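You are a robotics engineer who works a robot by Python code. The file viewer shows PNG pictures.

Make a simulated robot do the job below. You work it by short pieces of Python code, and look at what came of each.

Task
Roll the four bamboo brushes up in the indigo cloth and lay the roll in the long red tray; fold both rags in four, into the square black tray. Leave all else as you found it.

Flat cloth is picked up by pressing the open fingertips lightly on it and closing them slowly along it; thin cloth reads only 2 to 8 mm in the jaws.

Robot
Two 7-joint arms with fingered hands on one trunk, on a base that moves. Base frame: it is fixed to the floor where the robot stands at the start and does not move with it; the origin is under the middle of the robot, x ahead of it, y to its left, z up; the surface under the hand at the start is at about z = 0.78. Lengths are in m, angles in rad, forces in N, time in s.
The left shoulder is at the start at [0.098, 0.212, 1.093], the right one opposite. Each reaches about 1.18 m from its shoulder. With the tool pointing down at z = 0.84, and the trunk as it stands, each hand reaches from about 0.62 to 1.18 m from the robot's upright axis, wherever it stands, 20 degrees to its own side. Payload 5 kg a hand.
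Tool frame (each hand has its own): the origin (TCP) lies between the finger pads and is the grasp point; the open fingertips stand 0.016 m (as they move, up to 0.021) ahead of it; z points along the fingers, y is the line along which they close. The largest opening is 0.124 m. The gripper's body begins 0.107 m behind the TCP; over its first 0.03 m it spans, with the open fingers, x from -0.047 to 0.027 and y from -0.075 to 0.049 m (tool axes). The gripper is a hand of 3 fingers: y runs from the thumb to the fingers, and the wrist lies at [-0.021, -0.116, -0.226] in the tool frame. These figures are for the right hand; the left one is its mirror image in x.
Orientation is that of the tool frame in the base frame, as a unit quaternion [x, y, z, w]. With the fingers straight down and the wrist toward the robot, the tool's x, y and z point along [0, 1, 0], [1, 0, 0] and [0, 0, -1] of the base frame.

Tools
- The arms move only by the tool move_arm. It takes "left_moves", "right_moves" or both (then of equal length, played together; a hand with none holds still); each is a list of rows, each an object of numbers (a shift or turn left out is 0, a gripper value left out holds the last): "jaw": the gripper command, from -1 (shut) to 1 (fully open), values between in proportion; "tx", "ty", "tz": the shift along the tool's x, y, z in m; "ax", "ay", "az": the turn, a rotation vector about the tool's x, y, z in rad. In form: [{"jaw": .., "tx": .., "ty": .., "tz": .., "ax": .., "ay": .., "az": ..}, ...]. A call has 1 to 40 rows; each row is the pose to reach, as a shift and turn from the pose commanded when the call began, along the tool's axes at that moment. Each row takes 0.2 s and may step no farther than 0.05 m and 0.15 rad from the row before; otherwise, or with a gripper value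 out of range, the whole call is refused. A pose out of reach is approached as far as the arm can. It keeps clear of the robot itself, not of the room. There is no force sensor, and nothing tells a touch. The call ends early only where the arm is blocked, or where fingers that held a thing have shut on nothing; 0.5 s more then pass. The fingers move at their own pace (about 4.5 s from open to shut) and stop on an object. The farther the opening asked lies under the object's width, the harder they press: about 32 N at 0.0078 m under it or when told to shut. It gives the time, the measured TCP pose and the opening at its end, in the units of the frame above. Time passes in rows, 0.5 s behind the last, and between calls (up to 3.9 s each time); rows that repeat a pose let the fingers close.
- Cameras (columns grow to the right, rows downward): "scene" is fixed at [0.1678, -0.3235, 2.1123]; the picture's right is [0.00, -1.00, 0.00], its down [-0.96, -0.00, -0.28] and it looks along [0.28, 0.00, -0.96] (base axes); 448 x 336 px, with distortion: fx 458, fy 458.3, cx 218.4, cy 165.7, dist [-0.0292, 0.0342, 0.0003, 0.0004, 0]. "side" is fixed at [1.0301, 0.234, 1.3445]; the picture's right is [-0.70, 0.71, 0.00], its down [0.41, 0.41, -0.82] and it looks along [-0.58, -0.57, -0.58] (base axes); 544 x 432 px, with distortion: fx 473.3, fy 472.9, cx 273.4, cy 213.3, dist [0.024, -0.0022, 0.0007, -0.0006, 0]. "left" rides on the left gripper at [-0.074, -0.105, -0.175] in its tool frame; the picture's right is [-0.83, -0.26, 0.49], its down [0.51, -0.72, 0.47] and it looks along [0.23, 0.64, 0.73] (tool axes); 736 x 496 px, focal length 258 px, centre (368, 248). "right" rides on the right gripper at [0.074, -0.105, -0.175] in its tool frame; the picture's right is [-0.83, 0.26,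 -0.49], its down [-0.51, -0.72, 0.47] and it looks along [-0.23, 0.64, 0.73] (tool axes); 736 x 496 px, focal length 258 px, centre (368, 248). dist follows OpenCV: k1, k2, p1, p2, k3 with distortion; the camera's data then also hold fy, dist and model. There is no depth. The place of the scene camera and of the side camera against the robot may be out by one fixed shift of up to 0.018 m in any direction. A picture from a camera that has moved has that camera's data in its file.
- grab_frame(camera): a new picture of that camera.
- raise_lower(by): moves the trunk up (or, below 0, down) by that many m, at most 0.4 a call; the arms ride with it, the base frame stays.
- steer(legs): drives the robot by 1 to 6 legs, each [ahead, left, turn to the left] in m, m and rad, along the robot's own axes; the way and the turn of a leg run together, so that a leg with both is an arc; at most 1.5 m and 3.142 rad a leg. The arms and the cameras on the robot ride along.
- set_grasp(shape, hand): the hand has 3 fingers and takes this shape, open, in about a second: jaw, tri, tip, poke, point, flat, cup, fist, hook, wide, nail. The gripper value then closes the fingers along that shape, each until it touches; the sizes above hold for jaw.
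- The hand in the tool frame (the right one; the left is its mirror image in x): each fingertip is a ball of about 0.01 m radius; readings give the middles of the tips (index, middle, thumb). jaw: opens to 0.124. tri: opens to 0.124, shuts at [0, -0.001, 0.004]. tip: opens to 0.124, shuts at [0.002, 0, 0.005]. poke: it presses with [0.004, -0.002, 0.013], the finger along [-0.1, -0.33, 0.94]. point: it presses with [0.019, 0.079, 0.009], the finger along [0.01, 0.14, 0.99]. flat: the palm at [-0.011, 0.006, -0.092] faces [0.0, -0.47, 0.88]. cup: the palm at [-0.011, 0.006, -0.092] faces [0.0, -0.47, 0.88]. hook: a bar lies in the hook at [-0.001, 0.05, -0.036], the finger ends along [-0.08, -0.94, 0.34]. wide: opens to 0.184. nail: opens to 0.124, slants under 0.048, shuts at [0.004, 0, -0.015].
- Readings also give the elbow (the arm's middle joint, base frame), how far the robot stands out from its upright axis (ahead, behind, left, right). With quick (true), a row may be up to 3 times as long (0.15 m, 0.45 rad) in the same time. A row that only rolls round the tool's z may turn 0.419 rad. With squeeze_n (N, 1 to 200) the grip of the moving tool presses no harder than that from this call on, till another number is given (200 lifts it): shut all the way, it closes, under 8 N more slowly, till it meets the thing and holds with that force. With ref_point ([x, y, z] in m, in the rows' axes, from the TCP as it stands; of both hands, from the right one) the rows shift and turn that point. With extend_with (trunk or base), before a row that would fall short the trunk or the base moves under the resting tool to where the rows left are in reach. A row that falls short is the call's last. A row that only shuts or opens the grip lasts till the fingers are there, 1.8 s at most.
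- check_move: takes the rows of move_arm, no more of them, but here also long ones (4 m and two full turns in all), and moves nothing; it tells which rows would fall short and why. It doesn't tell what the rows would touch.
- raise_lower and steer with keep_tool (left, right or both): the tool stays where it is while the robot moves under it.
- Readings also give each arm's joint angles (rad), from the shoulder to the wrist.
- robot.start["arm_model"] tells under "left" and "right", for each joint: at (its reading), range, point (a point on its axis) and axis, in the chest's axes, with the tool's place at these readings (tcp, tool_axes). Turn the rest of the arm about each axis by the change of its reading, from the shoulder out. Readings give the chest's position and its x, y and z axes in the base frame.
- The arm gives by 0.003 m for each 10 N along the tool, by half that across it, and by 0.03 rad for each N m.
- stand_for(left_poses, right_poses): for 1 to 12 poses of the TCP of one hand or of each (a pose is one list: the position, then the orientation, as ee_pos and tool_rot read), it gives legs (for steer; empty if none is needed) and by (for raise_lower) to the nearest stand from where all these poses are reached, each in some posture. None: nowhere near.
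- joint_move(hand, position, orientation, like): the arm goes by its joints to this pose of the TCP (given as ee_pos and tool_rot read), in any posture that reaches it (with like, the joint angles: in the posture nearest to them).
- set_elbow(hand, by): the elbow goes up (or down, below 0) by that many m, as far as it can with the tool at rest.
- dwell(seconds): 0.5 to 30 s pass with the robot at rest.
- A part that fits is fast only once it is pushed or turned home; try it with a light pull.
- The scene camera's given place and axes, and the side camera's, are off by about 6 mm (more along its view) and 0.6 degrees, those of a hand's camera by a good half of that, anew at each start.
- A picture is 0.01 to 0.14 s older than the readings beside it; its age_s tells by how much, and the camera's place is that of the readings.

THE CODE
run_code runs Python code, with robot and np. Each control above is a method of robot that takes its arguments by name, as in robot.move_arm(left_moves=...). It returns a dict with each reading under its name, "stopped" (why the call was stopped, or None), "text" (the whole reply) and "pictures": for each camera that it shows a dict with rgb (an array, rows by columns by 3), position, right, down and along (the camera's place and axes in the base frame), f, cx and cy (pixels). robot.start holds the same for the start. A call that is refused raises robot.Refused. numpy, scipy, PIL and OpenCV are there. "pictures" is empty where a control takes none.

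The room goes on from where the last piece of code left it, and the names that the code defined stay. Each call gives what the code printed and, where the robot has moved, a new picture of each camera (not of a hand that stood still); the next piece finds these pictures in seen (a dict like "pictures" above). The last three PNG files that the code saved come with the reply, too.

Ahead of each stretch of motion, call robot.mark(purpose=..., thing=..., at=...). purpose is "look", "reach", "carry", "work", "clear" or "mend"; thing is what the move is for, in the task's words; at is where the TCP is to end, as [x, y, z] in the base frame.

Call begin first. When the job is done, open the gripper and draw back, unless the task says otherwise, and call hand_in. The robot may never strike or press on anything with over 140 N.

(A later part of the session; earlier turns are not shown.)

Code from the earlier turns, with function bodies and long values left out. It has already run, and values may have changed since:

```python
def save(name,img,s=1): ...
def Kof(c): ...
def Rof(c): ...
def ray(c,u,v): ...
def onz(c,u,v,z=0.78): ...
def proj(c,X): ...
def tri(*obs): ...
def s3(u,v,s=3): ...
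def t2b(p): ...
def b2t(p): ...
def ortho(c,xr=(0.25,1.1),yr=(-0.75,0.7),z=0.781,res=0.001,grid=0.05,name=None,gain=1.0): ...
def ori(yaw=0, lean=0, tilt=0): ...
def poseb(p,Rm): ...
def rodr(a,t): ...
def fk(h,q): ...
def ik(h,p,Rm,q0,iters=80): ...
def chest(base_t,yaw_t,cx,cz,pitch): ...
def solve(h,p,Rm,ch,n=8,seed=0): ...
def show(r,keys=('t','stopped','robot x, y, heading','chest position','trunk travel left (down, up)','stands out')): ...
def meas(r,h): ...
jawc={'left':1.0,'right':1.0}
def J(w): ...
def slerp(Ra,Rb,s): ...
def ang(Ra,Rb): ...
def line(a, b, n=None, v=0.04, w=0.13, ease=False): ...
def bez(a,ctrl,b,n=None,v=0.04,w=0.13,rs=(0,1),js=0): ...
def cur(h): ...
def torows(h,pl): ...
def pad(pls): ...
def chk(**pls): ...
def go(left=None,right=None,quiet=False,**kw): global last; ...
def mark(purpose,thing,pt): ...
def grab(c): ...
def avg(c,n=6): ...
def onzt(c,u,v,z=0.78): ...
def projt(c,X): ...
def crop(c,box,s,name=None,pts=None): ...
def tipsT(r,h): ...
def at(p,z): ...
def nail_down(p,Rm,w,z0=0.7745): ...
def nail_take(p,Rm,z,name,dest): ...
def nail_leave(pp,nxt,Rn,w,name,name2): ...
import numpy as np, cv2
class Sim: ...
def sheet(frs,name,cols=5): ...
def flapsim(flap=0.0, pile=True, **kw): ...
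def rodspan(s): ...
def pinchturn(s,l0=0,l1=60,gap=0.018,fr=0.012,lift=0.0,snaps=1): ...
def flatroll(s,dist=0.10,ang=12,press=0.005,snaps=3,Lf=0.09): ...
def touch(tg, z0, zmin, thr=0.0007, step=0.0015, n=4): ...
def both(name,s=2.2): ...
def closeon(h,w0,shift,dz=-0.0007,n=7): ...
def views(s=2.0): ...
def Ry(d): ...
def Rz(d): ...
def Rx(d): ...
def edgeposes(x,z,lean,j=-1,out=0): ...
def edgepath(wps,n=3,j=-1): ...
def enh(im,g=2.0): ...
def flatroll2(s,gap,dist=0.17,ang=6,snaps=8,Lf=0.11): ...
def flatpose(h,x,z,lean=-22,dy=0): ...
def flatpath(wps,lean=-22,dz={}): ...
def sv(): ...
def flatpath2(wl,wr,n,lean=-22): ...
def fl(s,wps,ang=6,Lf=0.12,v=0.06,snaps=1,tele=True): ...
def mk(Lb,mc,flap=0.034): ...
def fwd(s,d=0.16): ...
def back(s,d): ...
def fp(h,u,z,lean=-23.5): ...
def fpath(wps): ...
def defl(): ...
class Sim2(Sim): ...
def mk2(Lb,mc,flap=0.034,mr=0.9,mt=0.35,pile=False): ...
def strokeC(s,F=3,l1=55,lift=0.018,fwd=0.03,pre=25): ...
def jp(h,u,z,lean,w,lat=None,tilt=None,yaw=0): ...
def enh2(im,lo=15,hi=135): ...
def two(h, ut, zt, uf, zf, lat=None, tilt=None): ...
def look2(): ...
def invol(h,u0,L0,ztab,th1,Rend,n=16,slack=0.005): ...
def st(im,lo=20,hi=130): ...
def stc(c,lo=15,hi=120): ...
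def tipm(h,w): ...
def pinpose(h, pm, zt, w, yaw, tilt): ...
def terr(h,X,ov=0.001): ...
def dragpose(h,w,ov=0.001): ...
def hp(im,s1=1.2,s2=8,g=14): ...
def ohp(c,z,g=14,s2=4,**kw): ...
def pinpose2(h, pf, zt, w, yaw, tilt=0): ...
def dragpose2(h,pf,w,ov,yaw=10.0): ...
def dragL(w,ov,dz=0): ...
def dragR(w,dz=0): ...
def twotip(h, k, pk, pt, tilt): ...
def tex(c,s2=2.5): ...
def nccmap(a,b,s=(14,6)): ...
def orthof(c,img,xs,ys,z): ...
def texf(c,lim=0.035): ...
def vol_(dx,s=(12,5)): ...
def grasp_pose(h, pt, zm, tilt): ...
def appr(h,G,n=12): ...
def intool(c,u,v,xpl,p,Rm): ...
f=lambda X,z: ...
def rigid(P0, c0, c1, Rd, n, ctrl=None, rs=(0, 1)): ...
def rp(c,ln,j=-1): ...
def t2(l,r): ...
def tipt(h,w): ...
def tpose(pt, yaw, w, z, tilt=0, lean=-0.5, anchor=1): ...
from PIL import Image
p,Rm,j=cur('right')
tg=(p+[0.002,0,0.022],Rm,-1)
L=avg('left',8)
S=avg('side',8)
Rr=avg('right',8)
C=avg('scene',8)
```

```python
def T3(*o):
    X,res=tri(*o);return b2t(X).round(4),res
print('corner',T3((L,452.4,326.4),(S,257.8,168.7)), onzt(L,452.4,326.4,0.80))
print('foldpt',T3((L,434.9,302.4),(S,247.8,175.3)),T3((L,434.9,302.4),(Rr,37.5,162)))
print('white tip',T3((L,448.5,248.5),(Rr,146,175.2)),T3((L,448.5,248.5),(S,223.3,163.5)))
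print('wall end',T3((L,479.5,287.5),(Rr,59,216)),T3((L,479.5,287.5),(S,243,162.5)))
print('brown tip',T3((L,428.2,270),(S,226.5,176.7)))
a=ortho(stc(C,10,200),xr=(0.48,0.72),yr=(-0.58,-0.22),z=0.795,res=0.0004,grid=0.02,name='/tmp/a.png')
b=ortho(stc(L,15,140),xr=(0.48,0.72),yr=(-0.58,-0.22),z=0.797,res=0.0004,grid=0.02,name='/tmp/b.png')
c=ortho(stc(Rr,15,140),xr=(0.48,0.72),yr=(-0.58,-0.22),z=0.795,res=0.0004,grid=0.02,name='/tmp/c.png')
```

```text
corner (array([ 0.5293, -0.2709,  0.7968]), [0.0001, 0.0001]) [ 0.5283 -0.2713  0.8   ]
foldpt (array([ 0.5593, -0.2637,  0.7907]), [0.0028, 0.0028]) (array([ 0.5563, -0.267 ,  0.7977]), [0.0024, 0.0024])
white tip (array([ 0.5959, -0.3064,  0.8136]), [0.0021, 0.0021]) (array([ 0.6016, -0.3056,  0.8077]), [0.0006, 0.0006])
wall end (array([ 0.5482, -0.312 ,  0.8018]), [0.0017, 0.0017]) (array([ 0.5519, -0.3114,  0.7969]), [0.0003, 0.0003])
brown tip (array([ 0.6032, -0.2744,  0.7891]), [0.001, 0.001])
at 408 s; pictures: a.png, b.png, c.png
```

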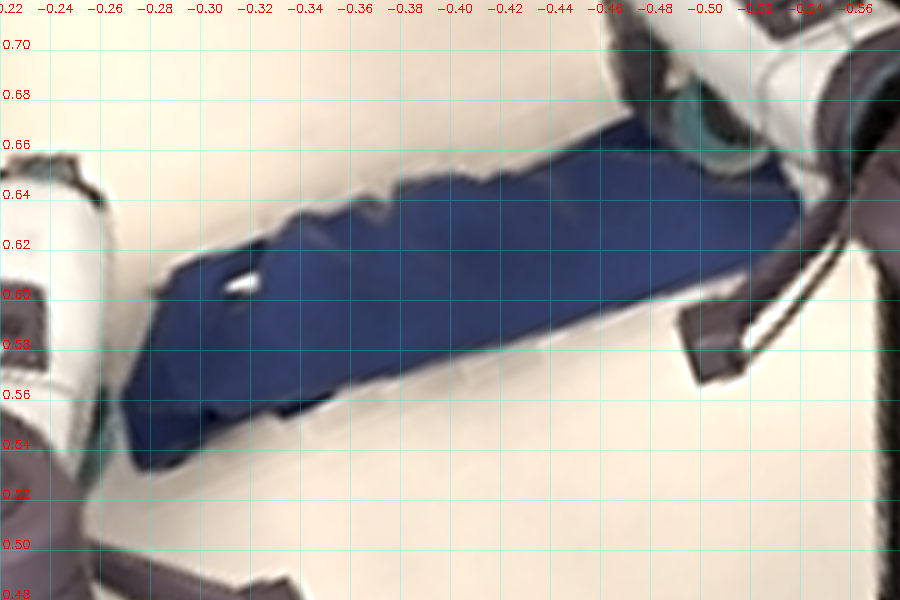

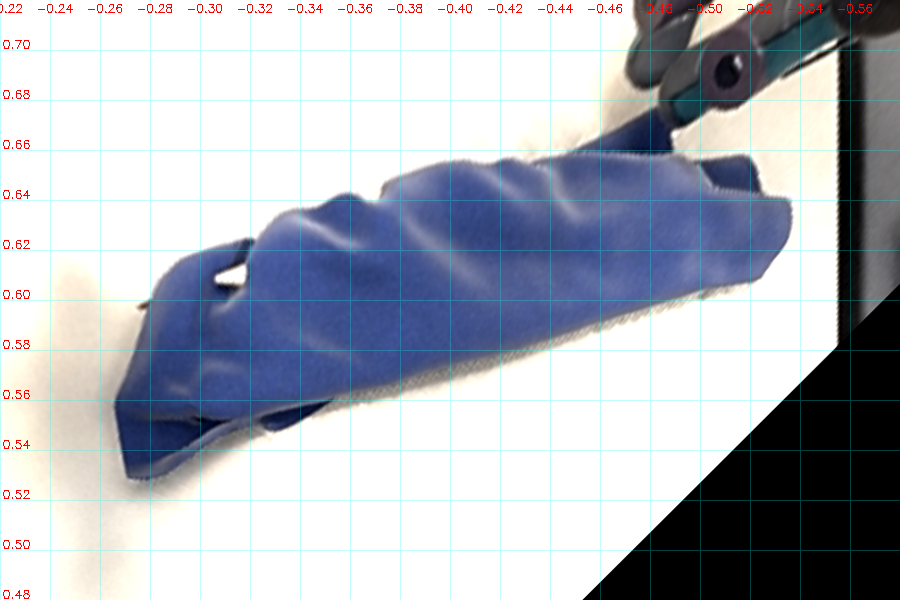

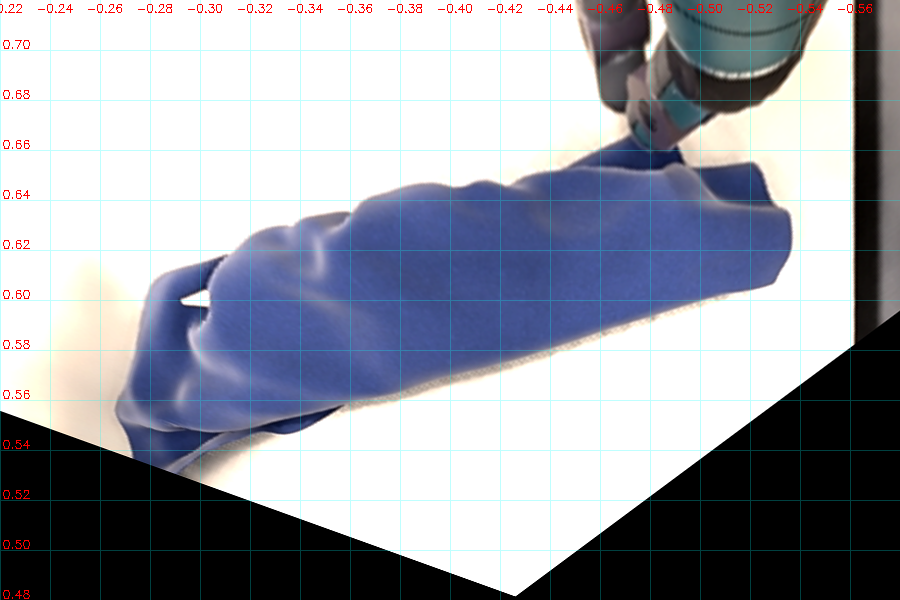

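```python
pf=np.array([0.566,-0.284,0.7955])
yawc=10
mark('mend','indigo cloth',(0.555,-0.288,0.80))
r=robot.set_grasp(shape='jaw',hand='left');last=r;jawc['left']=1.0
P,ln=pinpose2('left',pf,0.7945,0.055,yawc);print(P[0],ln)
Ph=(P[0]+[0,0,0.02],P[1],P[2])
pl=bez(cur('left'),[at(P[0],0.885)],Ph,n=12)
pr=bez(cur('right'),[(0.668,-0.478,0.88)],(np.array([0.66,-0.53,0.93]),ori(10,-0.5),1.0),n=12,js=0.35)
r=go(left=pl,right=pr)
L=grab('left');S=grab('side');Rr=grab('right')
tp=tipsT(r,'left');print(tp)
crop(stc(L,15,170),(300,240,480,400),6,'/tmp/a.png');crop(stc(S,15,200),(190,120,300,200),9,'/tmp/b.png')
```

```text
[ 0.5298 -0.2941  0.7993] -1.8101480720138015
t 412.1 left at [ 0.5296 -0.2932  0.8191] err mm [-0.2  0.9 -0.2] rot [-0.001  0.001  0.   ] w 0.0555 tips [[-0.0083, 0.0374, 0.0053], [0.015, 0.0364, 0.0045], [-0.0004, -0.0377, 0.004]]
t 412.1 right at [ 0.6596 -0.5294  0.9307] err mm [-0.4  0.6  0.7] rot [0.001 0.005 0.   ] w 0.1121 tips [[0.0013, 0.0716, 0.003], [-0.012, -0.0045, -0.0571], [0.0005, -0.0714, 0.0018]]
[[ 0.568  -0.2948  0.8149]
 [ 0.563  -0.2721  0.8157]
 [ 0.4927 -0.3001  0.814 ]]
at 413 s; pictures: scene, right, left, side, a.png, b.png
```

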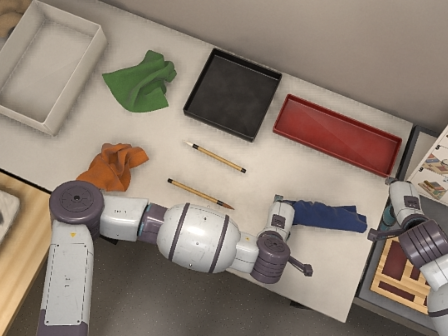

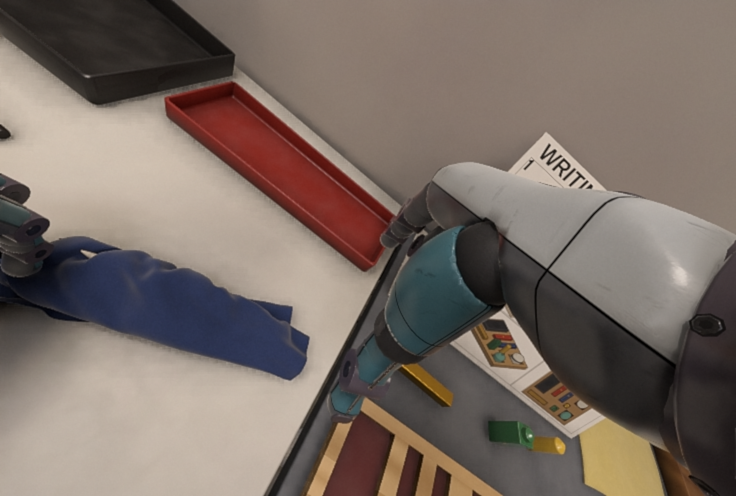

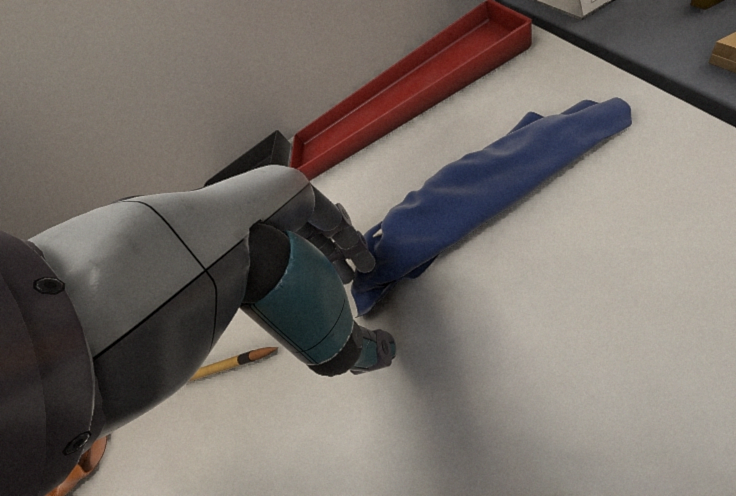

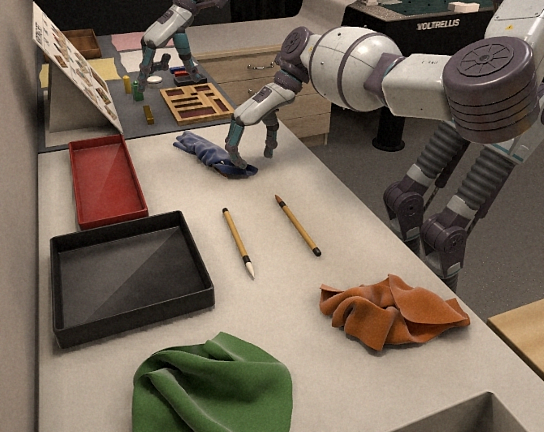

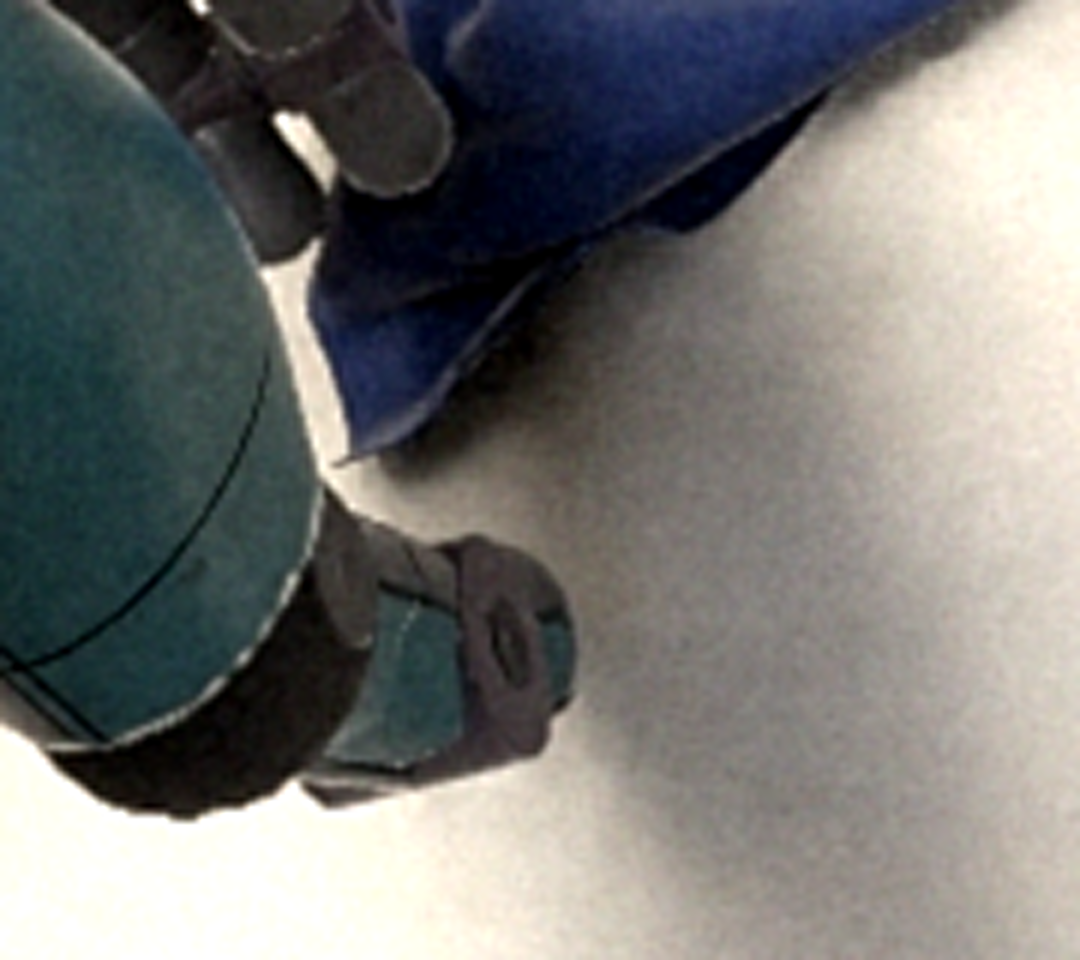

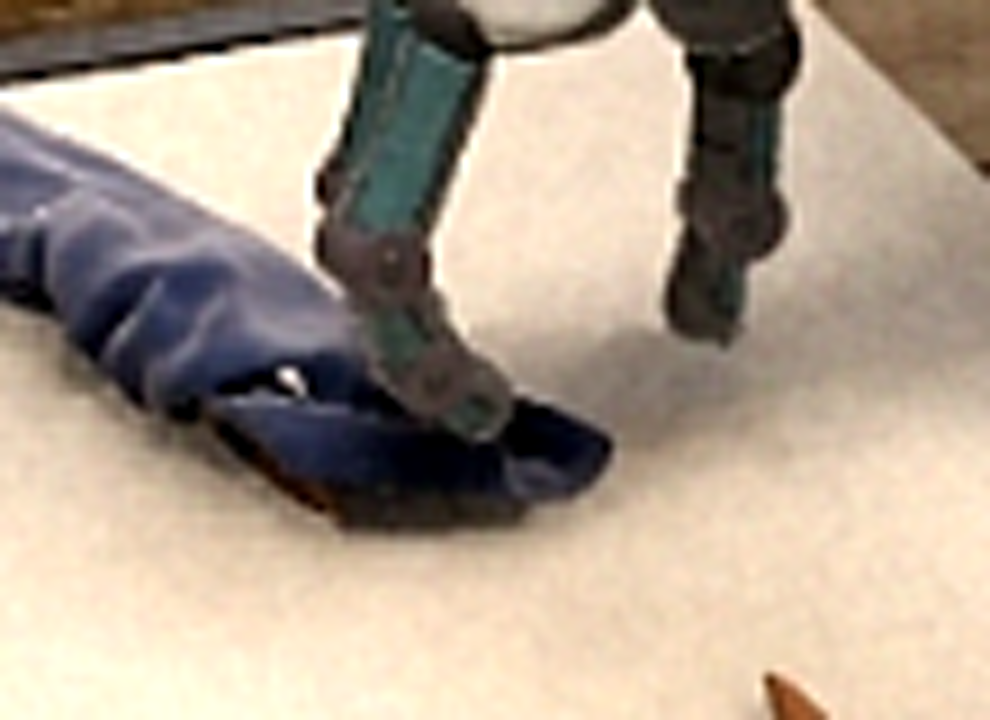

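```python
pf=np.array([0.564,-0.285,0.796])
P,ln=pinpose2('left',pf,0.7938,0.055,yawc)
pl=line(cur('left'),P,n=4,ease=True)
for w in np.linspace(0.05,0.0,11):
    Q,ln=pinpose2('left',pf,0.7938+0.001*(1-w/0.05),w,yawc);pl.append(Q if w>0 else (Q[0],Q[1],-1))
pl+= [pl[-1]]
r=go(left=pl,squeeze_n=25)
L=grab('left');S=grab('side');Rr=grab('right')
print(tipsT(r,'left'))
crop(stc(L,15,170),(300,240,480,400),6,'/tmp/a.png');crop(stc(S,15,200),(190,120,300,200),9,'/tmp/b.png')
```

```text
t 418.4 left at [ 0.5541 -0.29    0.8   ] err mm [-0.5  0.4  0.1] rot [0.002 0.003 0.   ] w 0.0069 tips [[-0.0081, 0.009, 0.0033], [0.0155, 0.0107, 0.0037], [0.0009, -0.0001, -0.0009]]
[[ 0.5646 -0.2964  0.7976]
 [ 0.5622 -0.2728  0.7975]
 [ 0.5537 -0.2891  0.8009]]
at 419 s; pictures: scene, left, side, a.png, b.png
```

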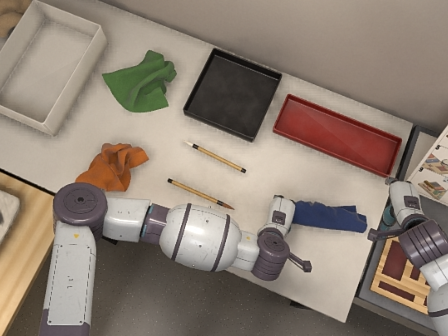

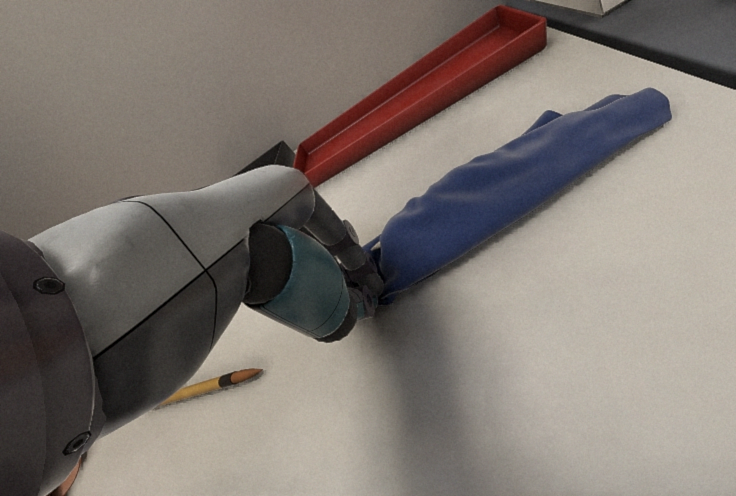

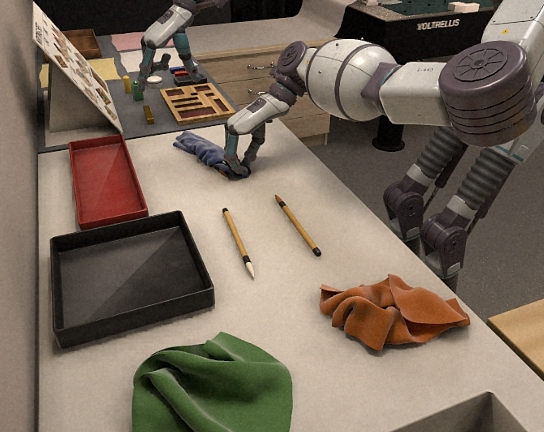

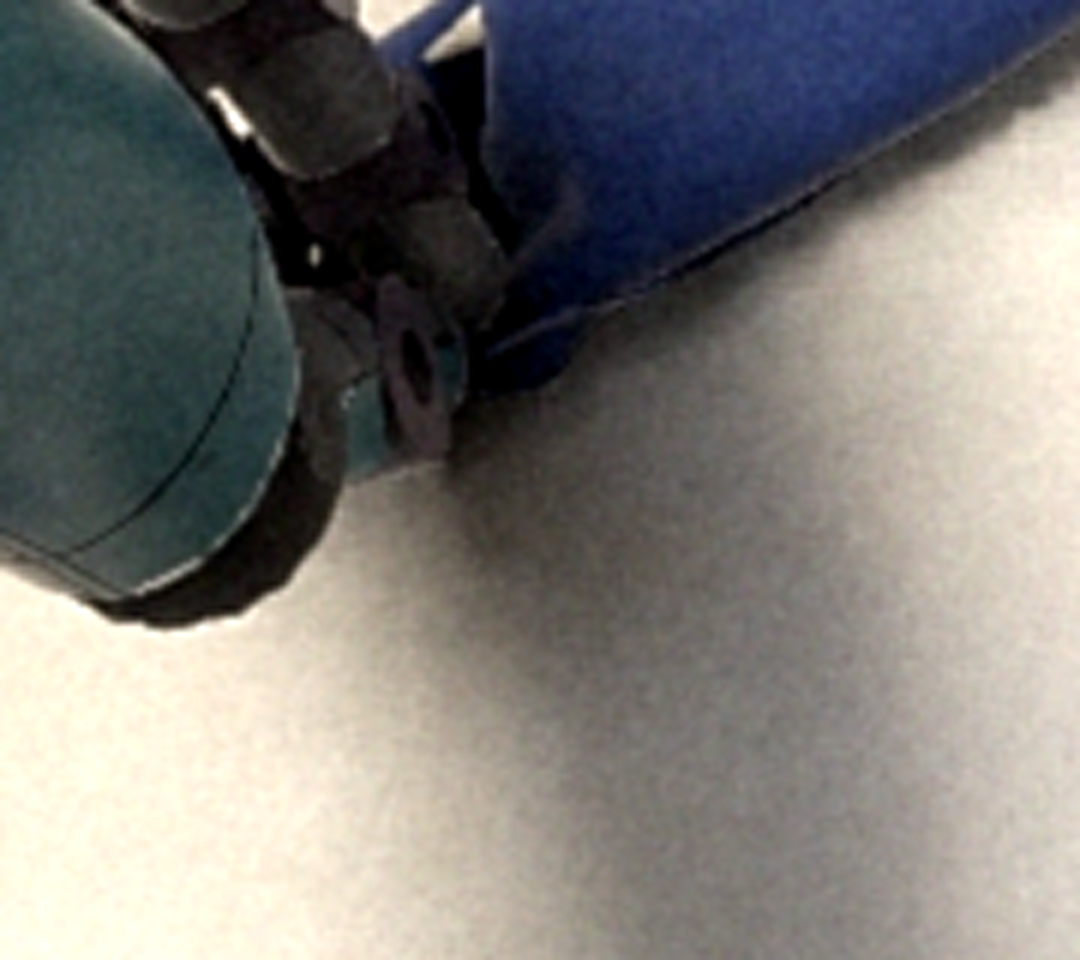

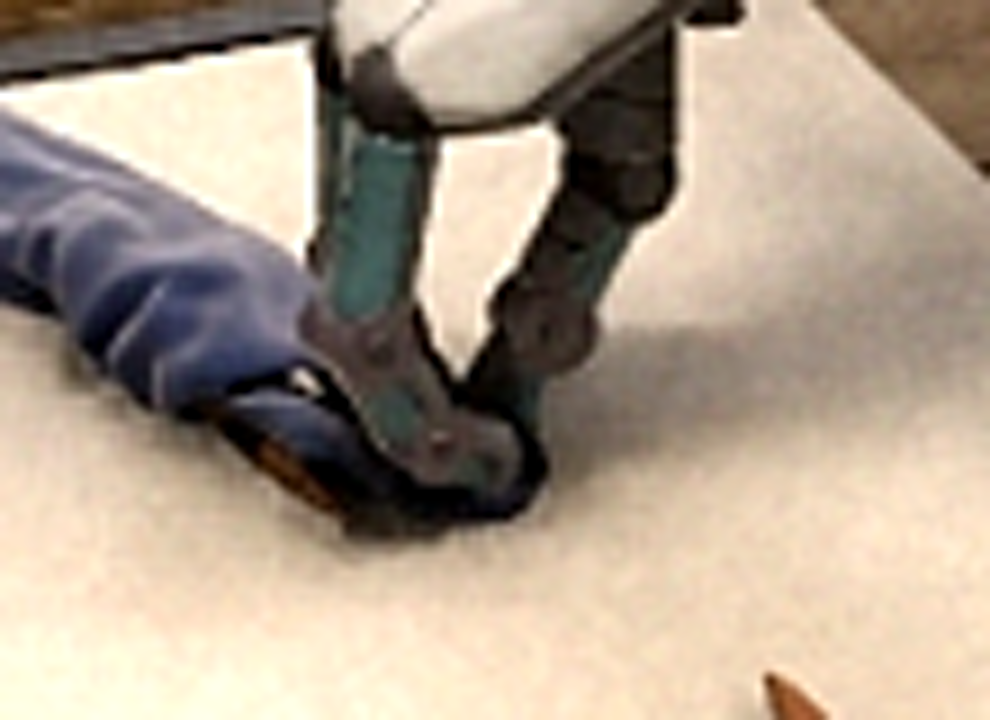

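```python
p,Rm,j=cur('left')
tg=(np.array([0.555,-0.255,0.87]),ori(5,-1.5),-1)
mark('mend','indigo cloth',tg[0])
r=go(left=bez(cur('left'),[p+[0,0.003,0.03]],tg,n=8))
L=grab('left');S=grab('side');Rr=grab('right')
crop(stc(L,15,170),(330,120,680,420),3,'/tmp/a.png');crop(stc(S,15,200),(160,100,300,200),7,'/tmp/b.png');crop(stc(Rr,15,170),(0,150,340,400),3,'/tmp/c.png')
```

```text
t 421.5 left at [ 0.5549 -0.2544  0.8699] err mm [-0.1  0.6 -0.1] rot [ 0.    -0.001  0.   ] w 0.0042 tips [[-0.008, 0.0099, 0.0037], [0.0161, 0.0107, 0.0027], [0.0009, -0.0001, -0.0009]]
at 422 s; pictures: scene, left, side, a.png, b.png, c.png
```

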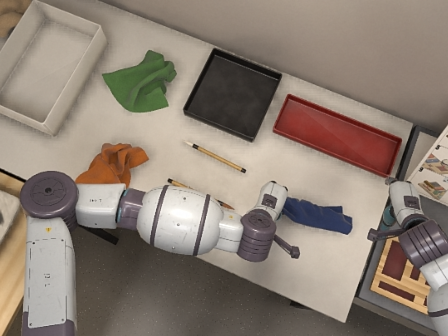

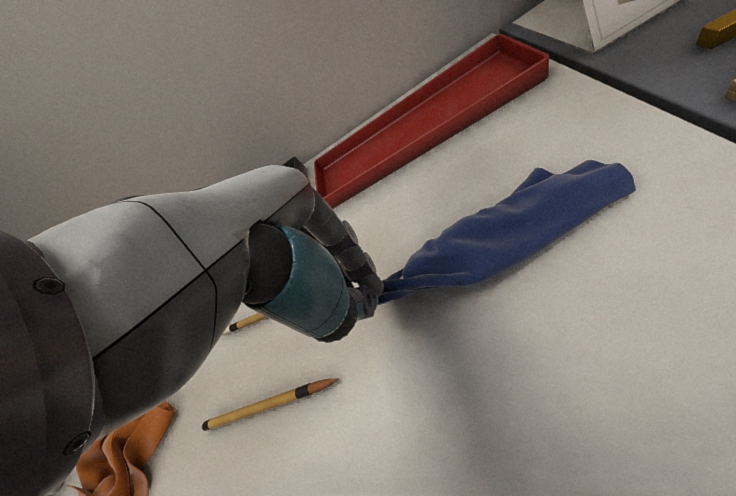

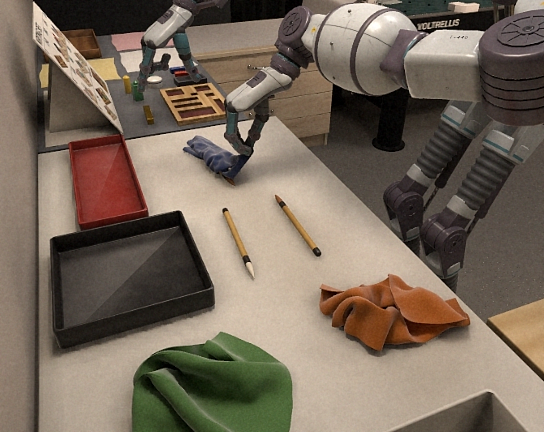

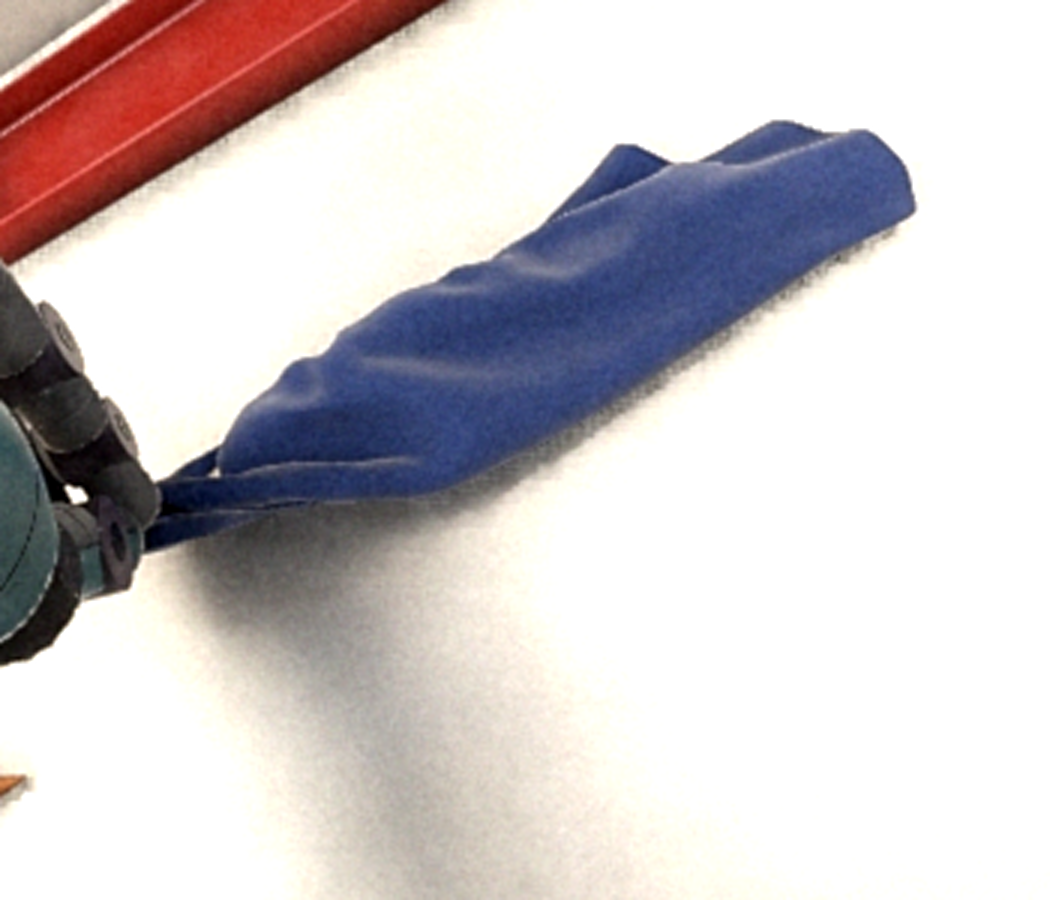

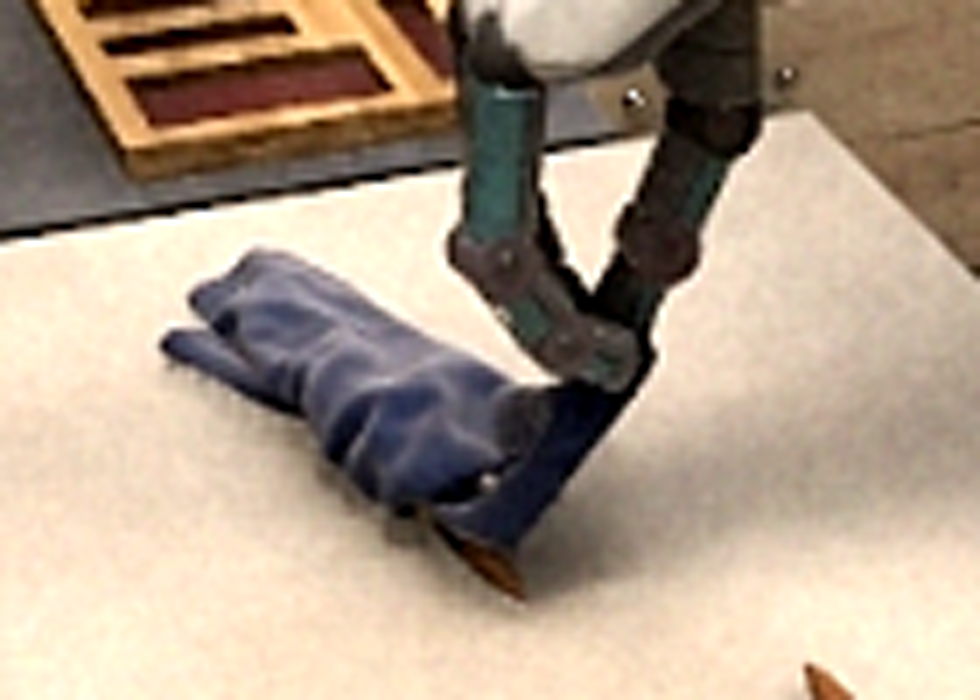

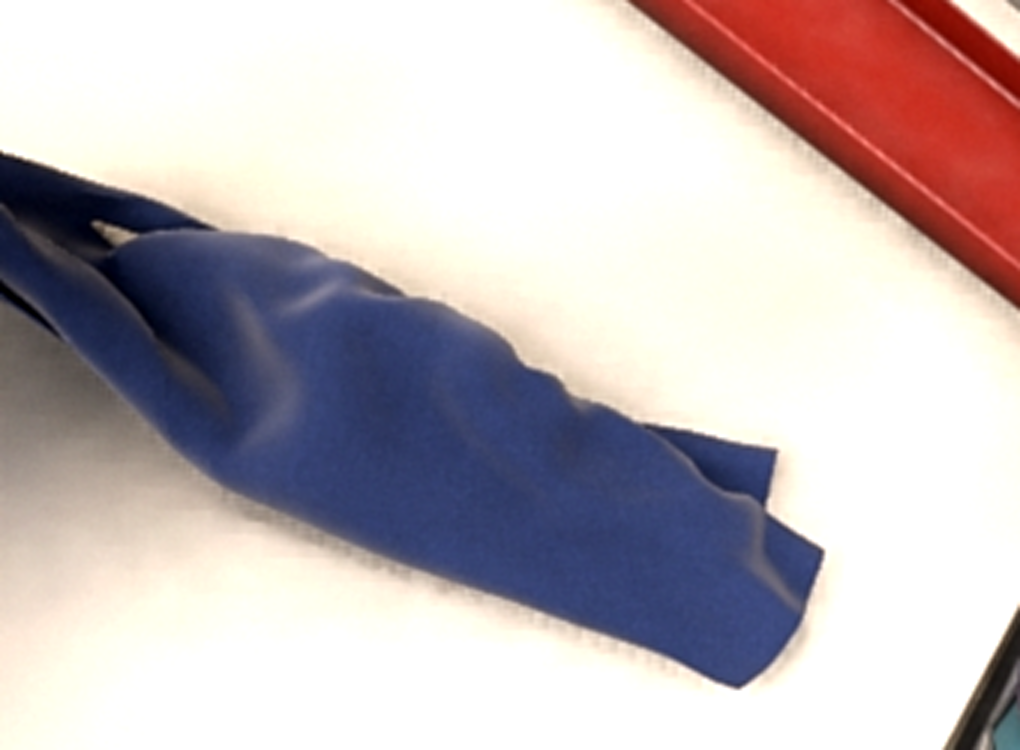

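```python
tg=(np.array([0.60,-0.265,0.945]),ori(0,-1.5),-1)
mark('mend','indigo cloth',tg[0])
r=go(left=bez(cur('left'),[(0.57,-0.26,0.92)],tg,n=9))
def views(bl=(330,120,680,420),bs=(150,80,300,210),br=(0,100,360,400)):
    global L,S,Rr
    L=grab('left');S=grab('side');Rr=grab('right')
    crop(stc(L,15,170),bl,3,'/tmp/a.png');crop(stc(S,15,200),bs,6,'/tmp/b.png');crop(stc(Rr,15,170),br,3,'/tmp/c.png')
views()
```

```text
t 424.7 left at [ 0.6004 -0.2646  0.945 ] err mm [0.4 0.4 0. ] rot [0.    0.005 0.002] w 0.0042 tips [[-0.008, 0.0099, 0.0037], [0.0161, 0.0107, 0.0027], [0.0009, -0.0001, -0.0009]]
at 425 s; pictures: scene, left, side, a.png, b.png, c.png
```

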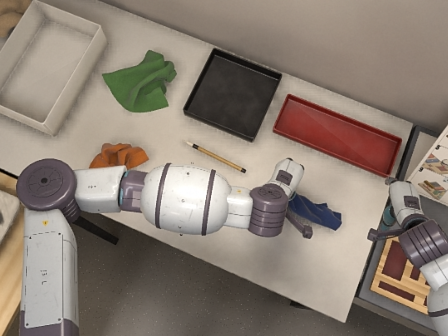

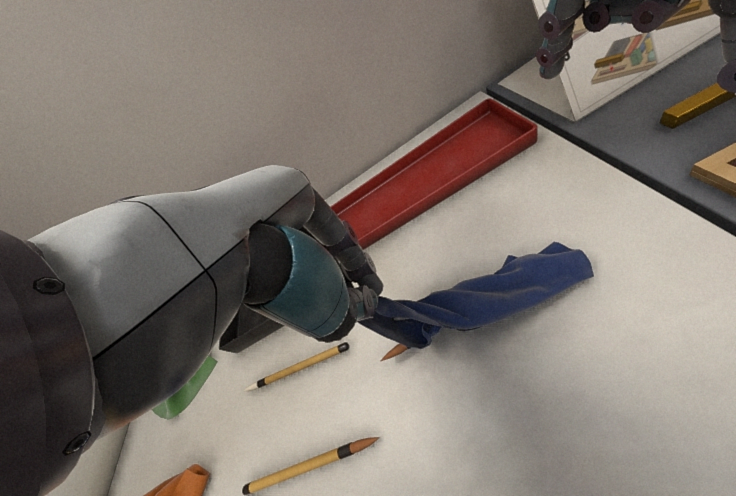

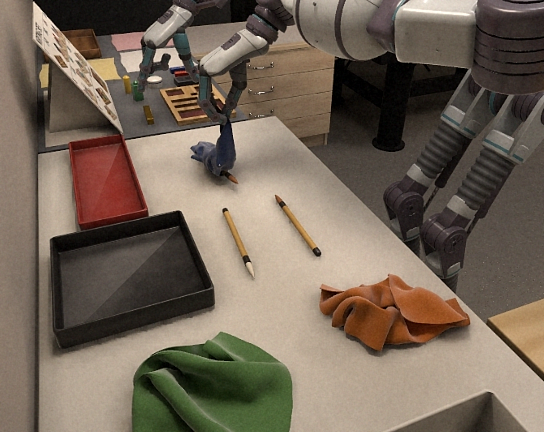

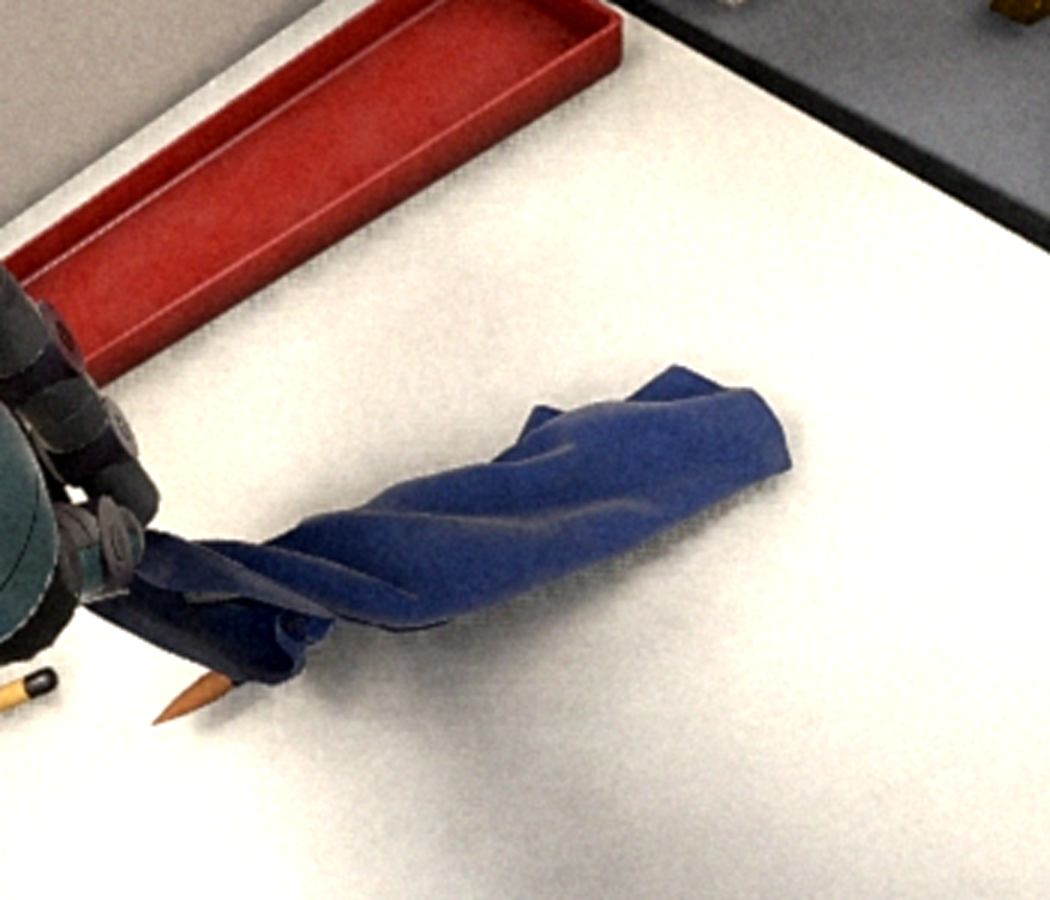

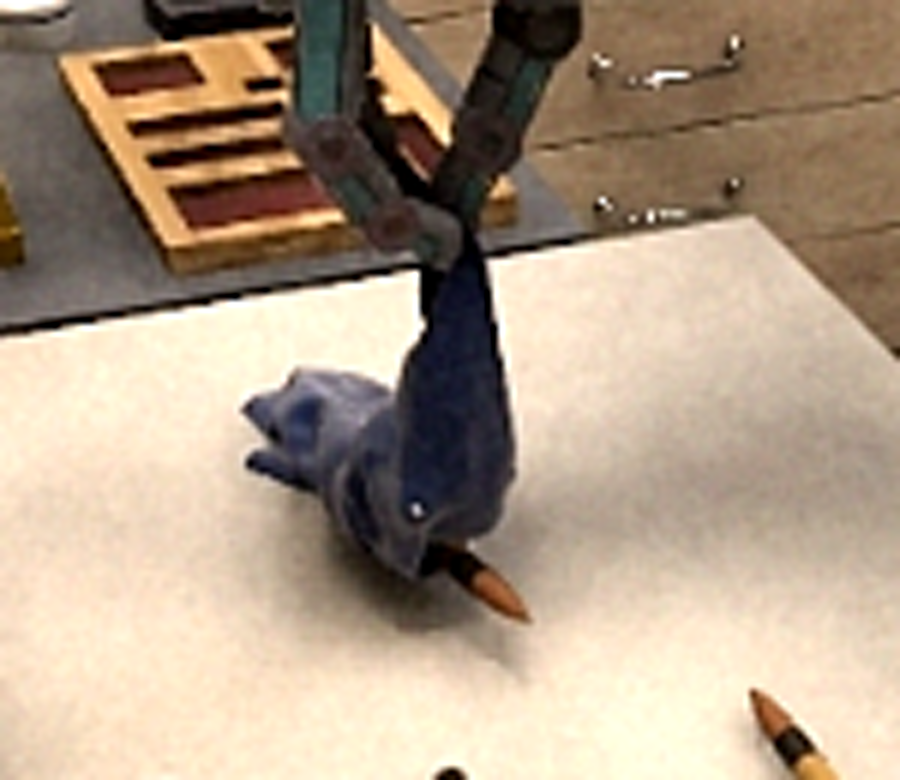

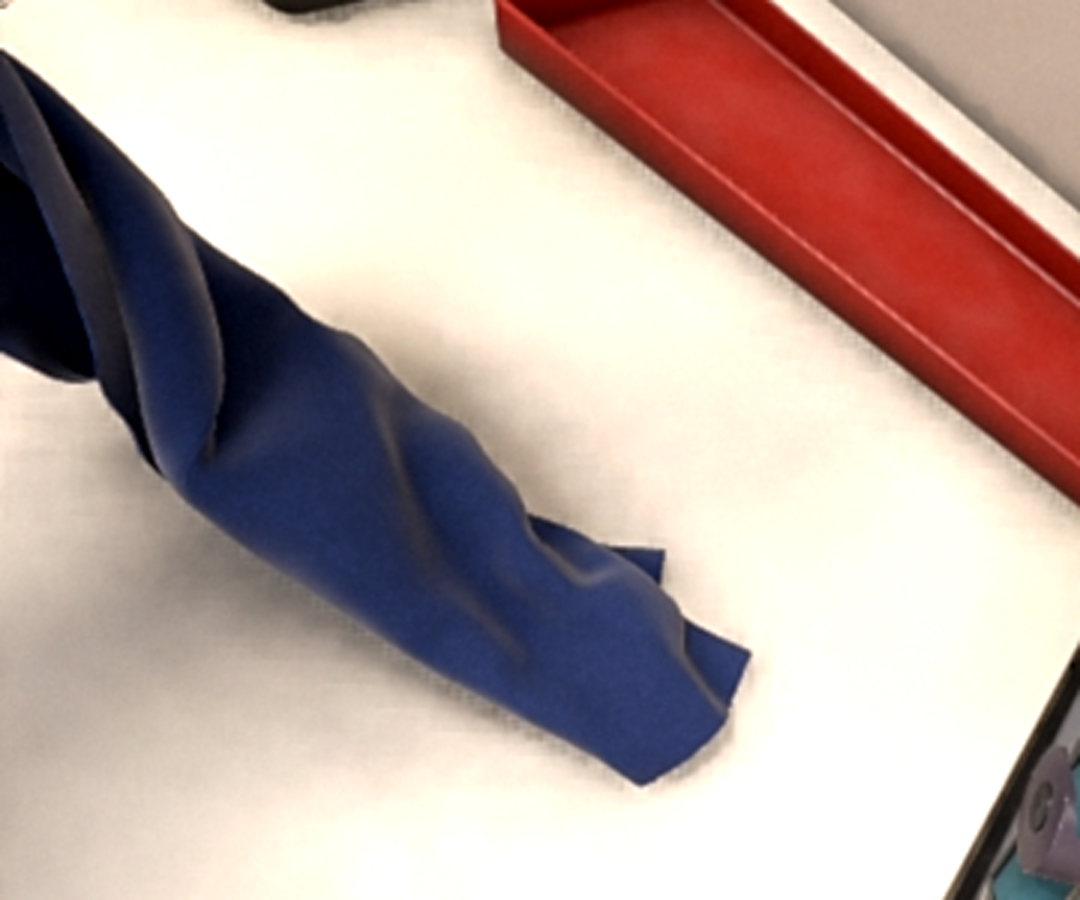

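```python
tg=(np.array([0.615,-0.29,1.005]),ori(0,-1.5),-1)
mark('mend','indigo cloth',tg[0])
r=go(left=line(cur('left'),tg,n=8,ease=True))
views(bl=(330,180,680,480),bs=(150,60,300,210),br=(0,30,360,380))
```

```text
t 427.6 left at [ 0.6149 -0.2897  1.0052] err mm [-0.1  0.3  0.2] rot [ 0.001  0.002 -0.   ] w 0.0042 tips [[-0.008, 0.0099, 0.0037], [0.0161, 0.0107, 0.0027], [0.0009, -0.0001, -0.0009]]
at 428 s; pictures: scene, left, side, a.png, b.png, c.png
```

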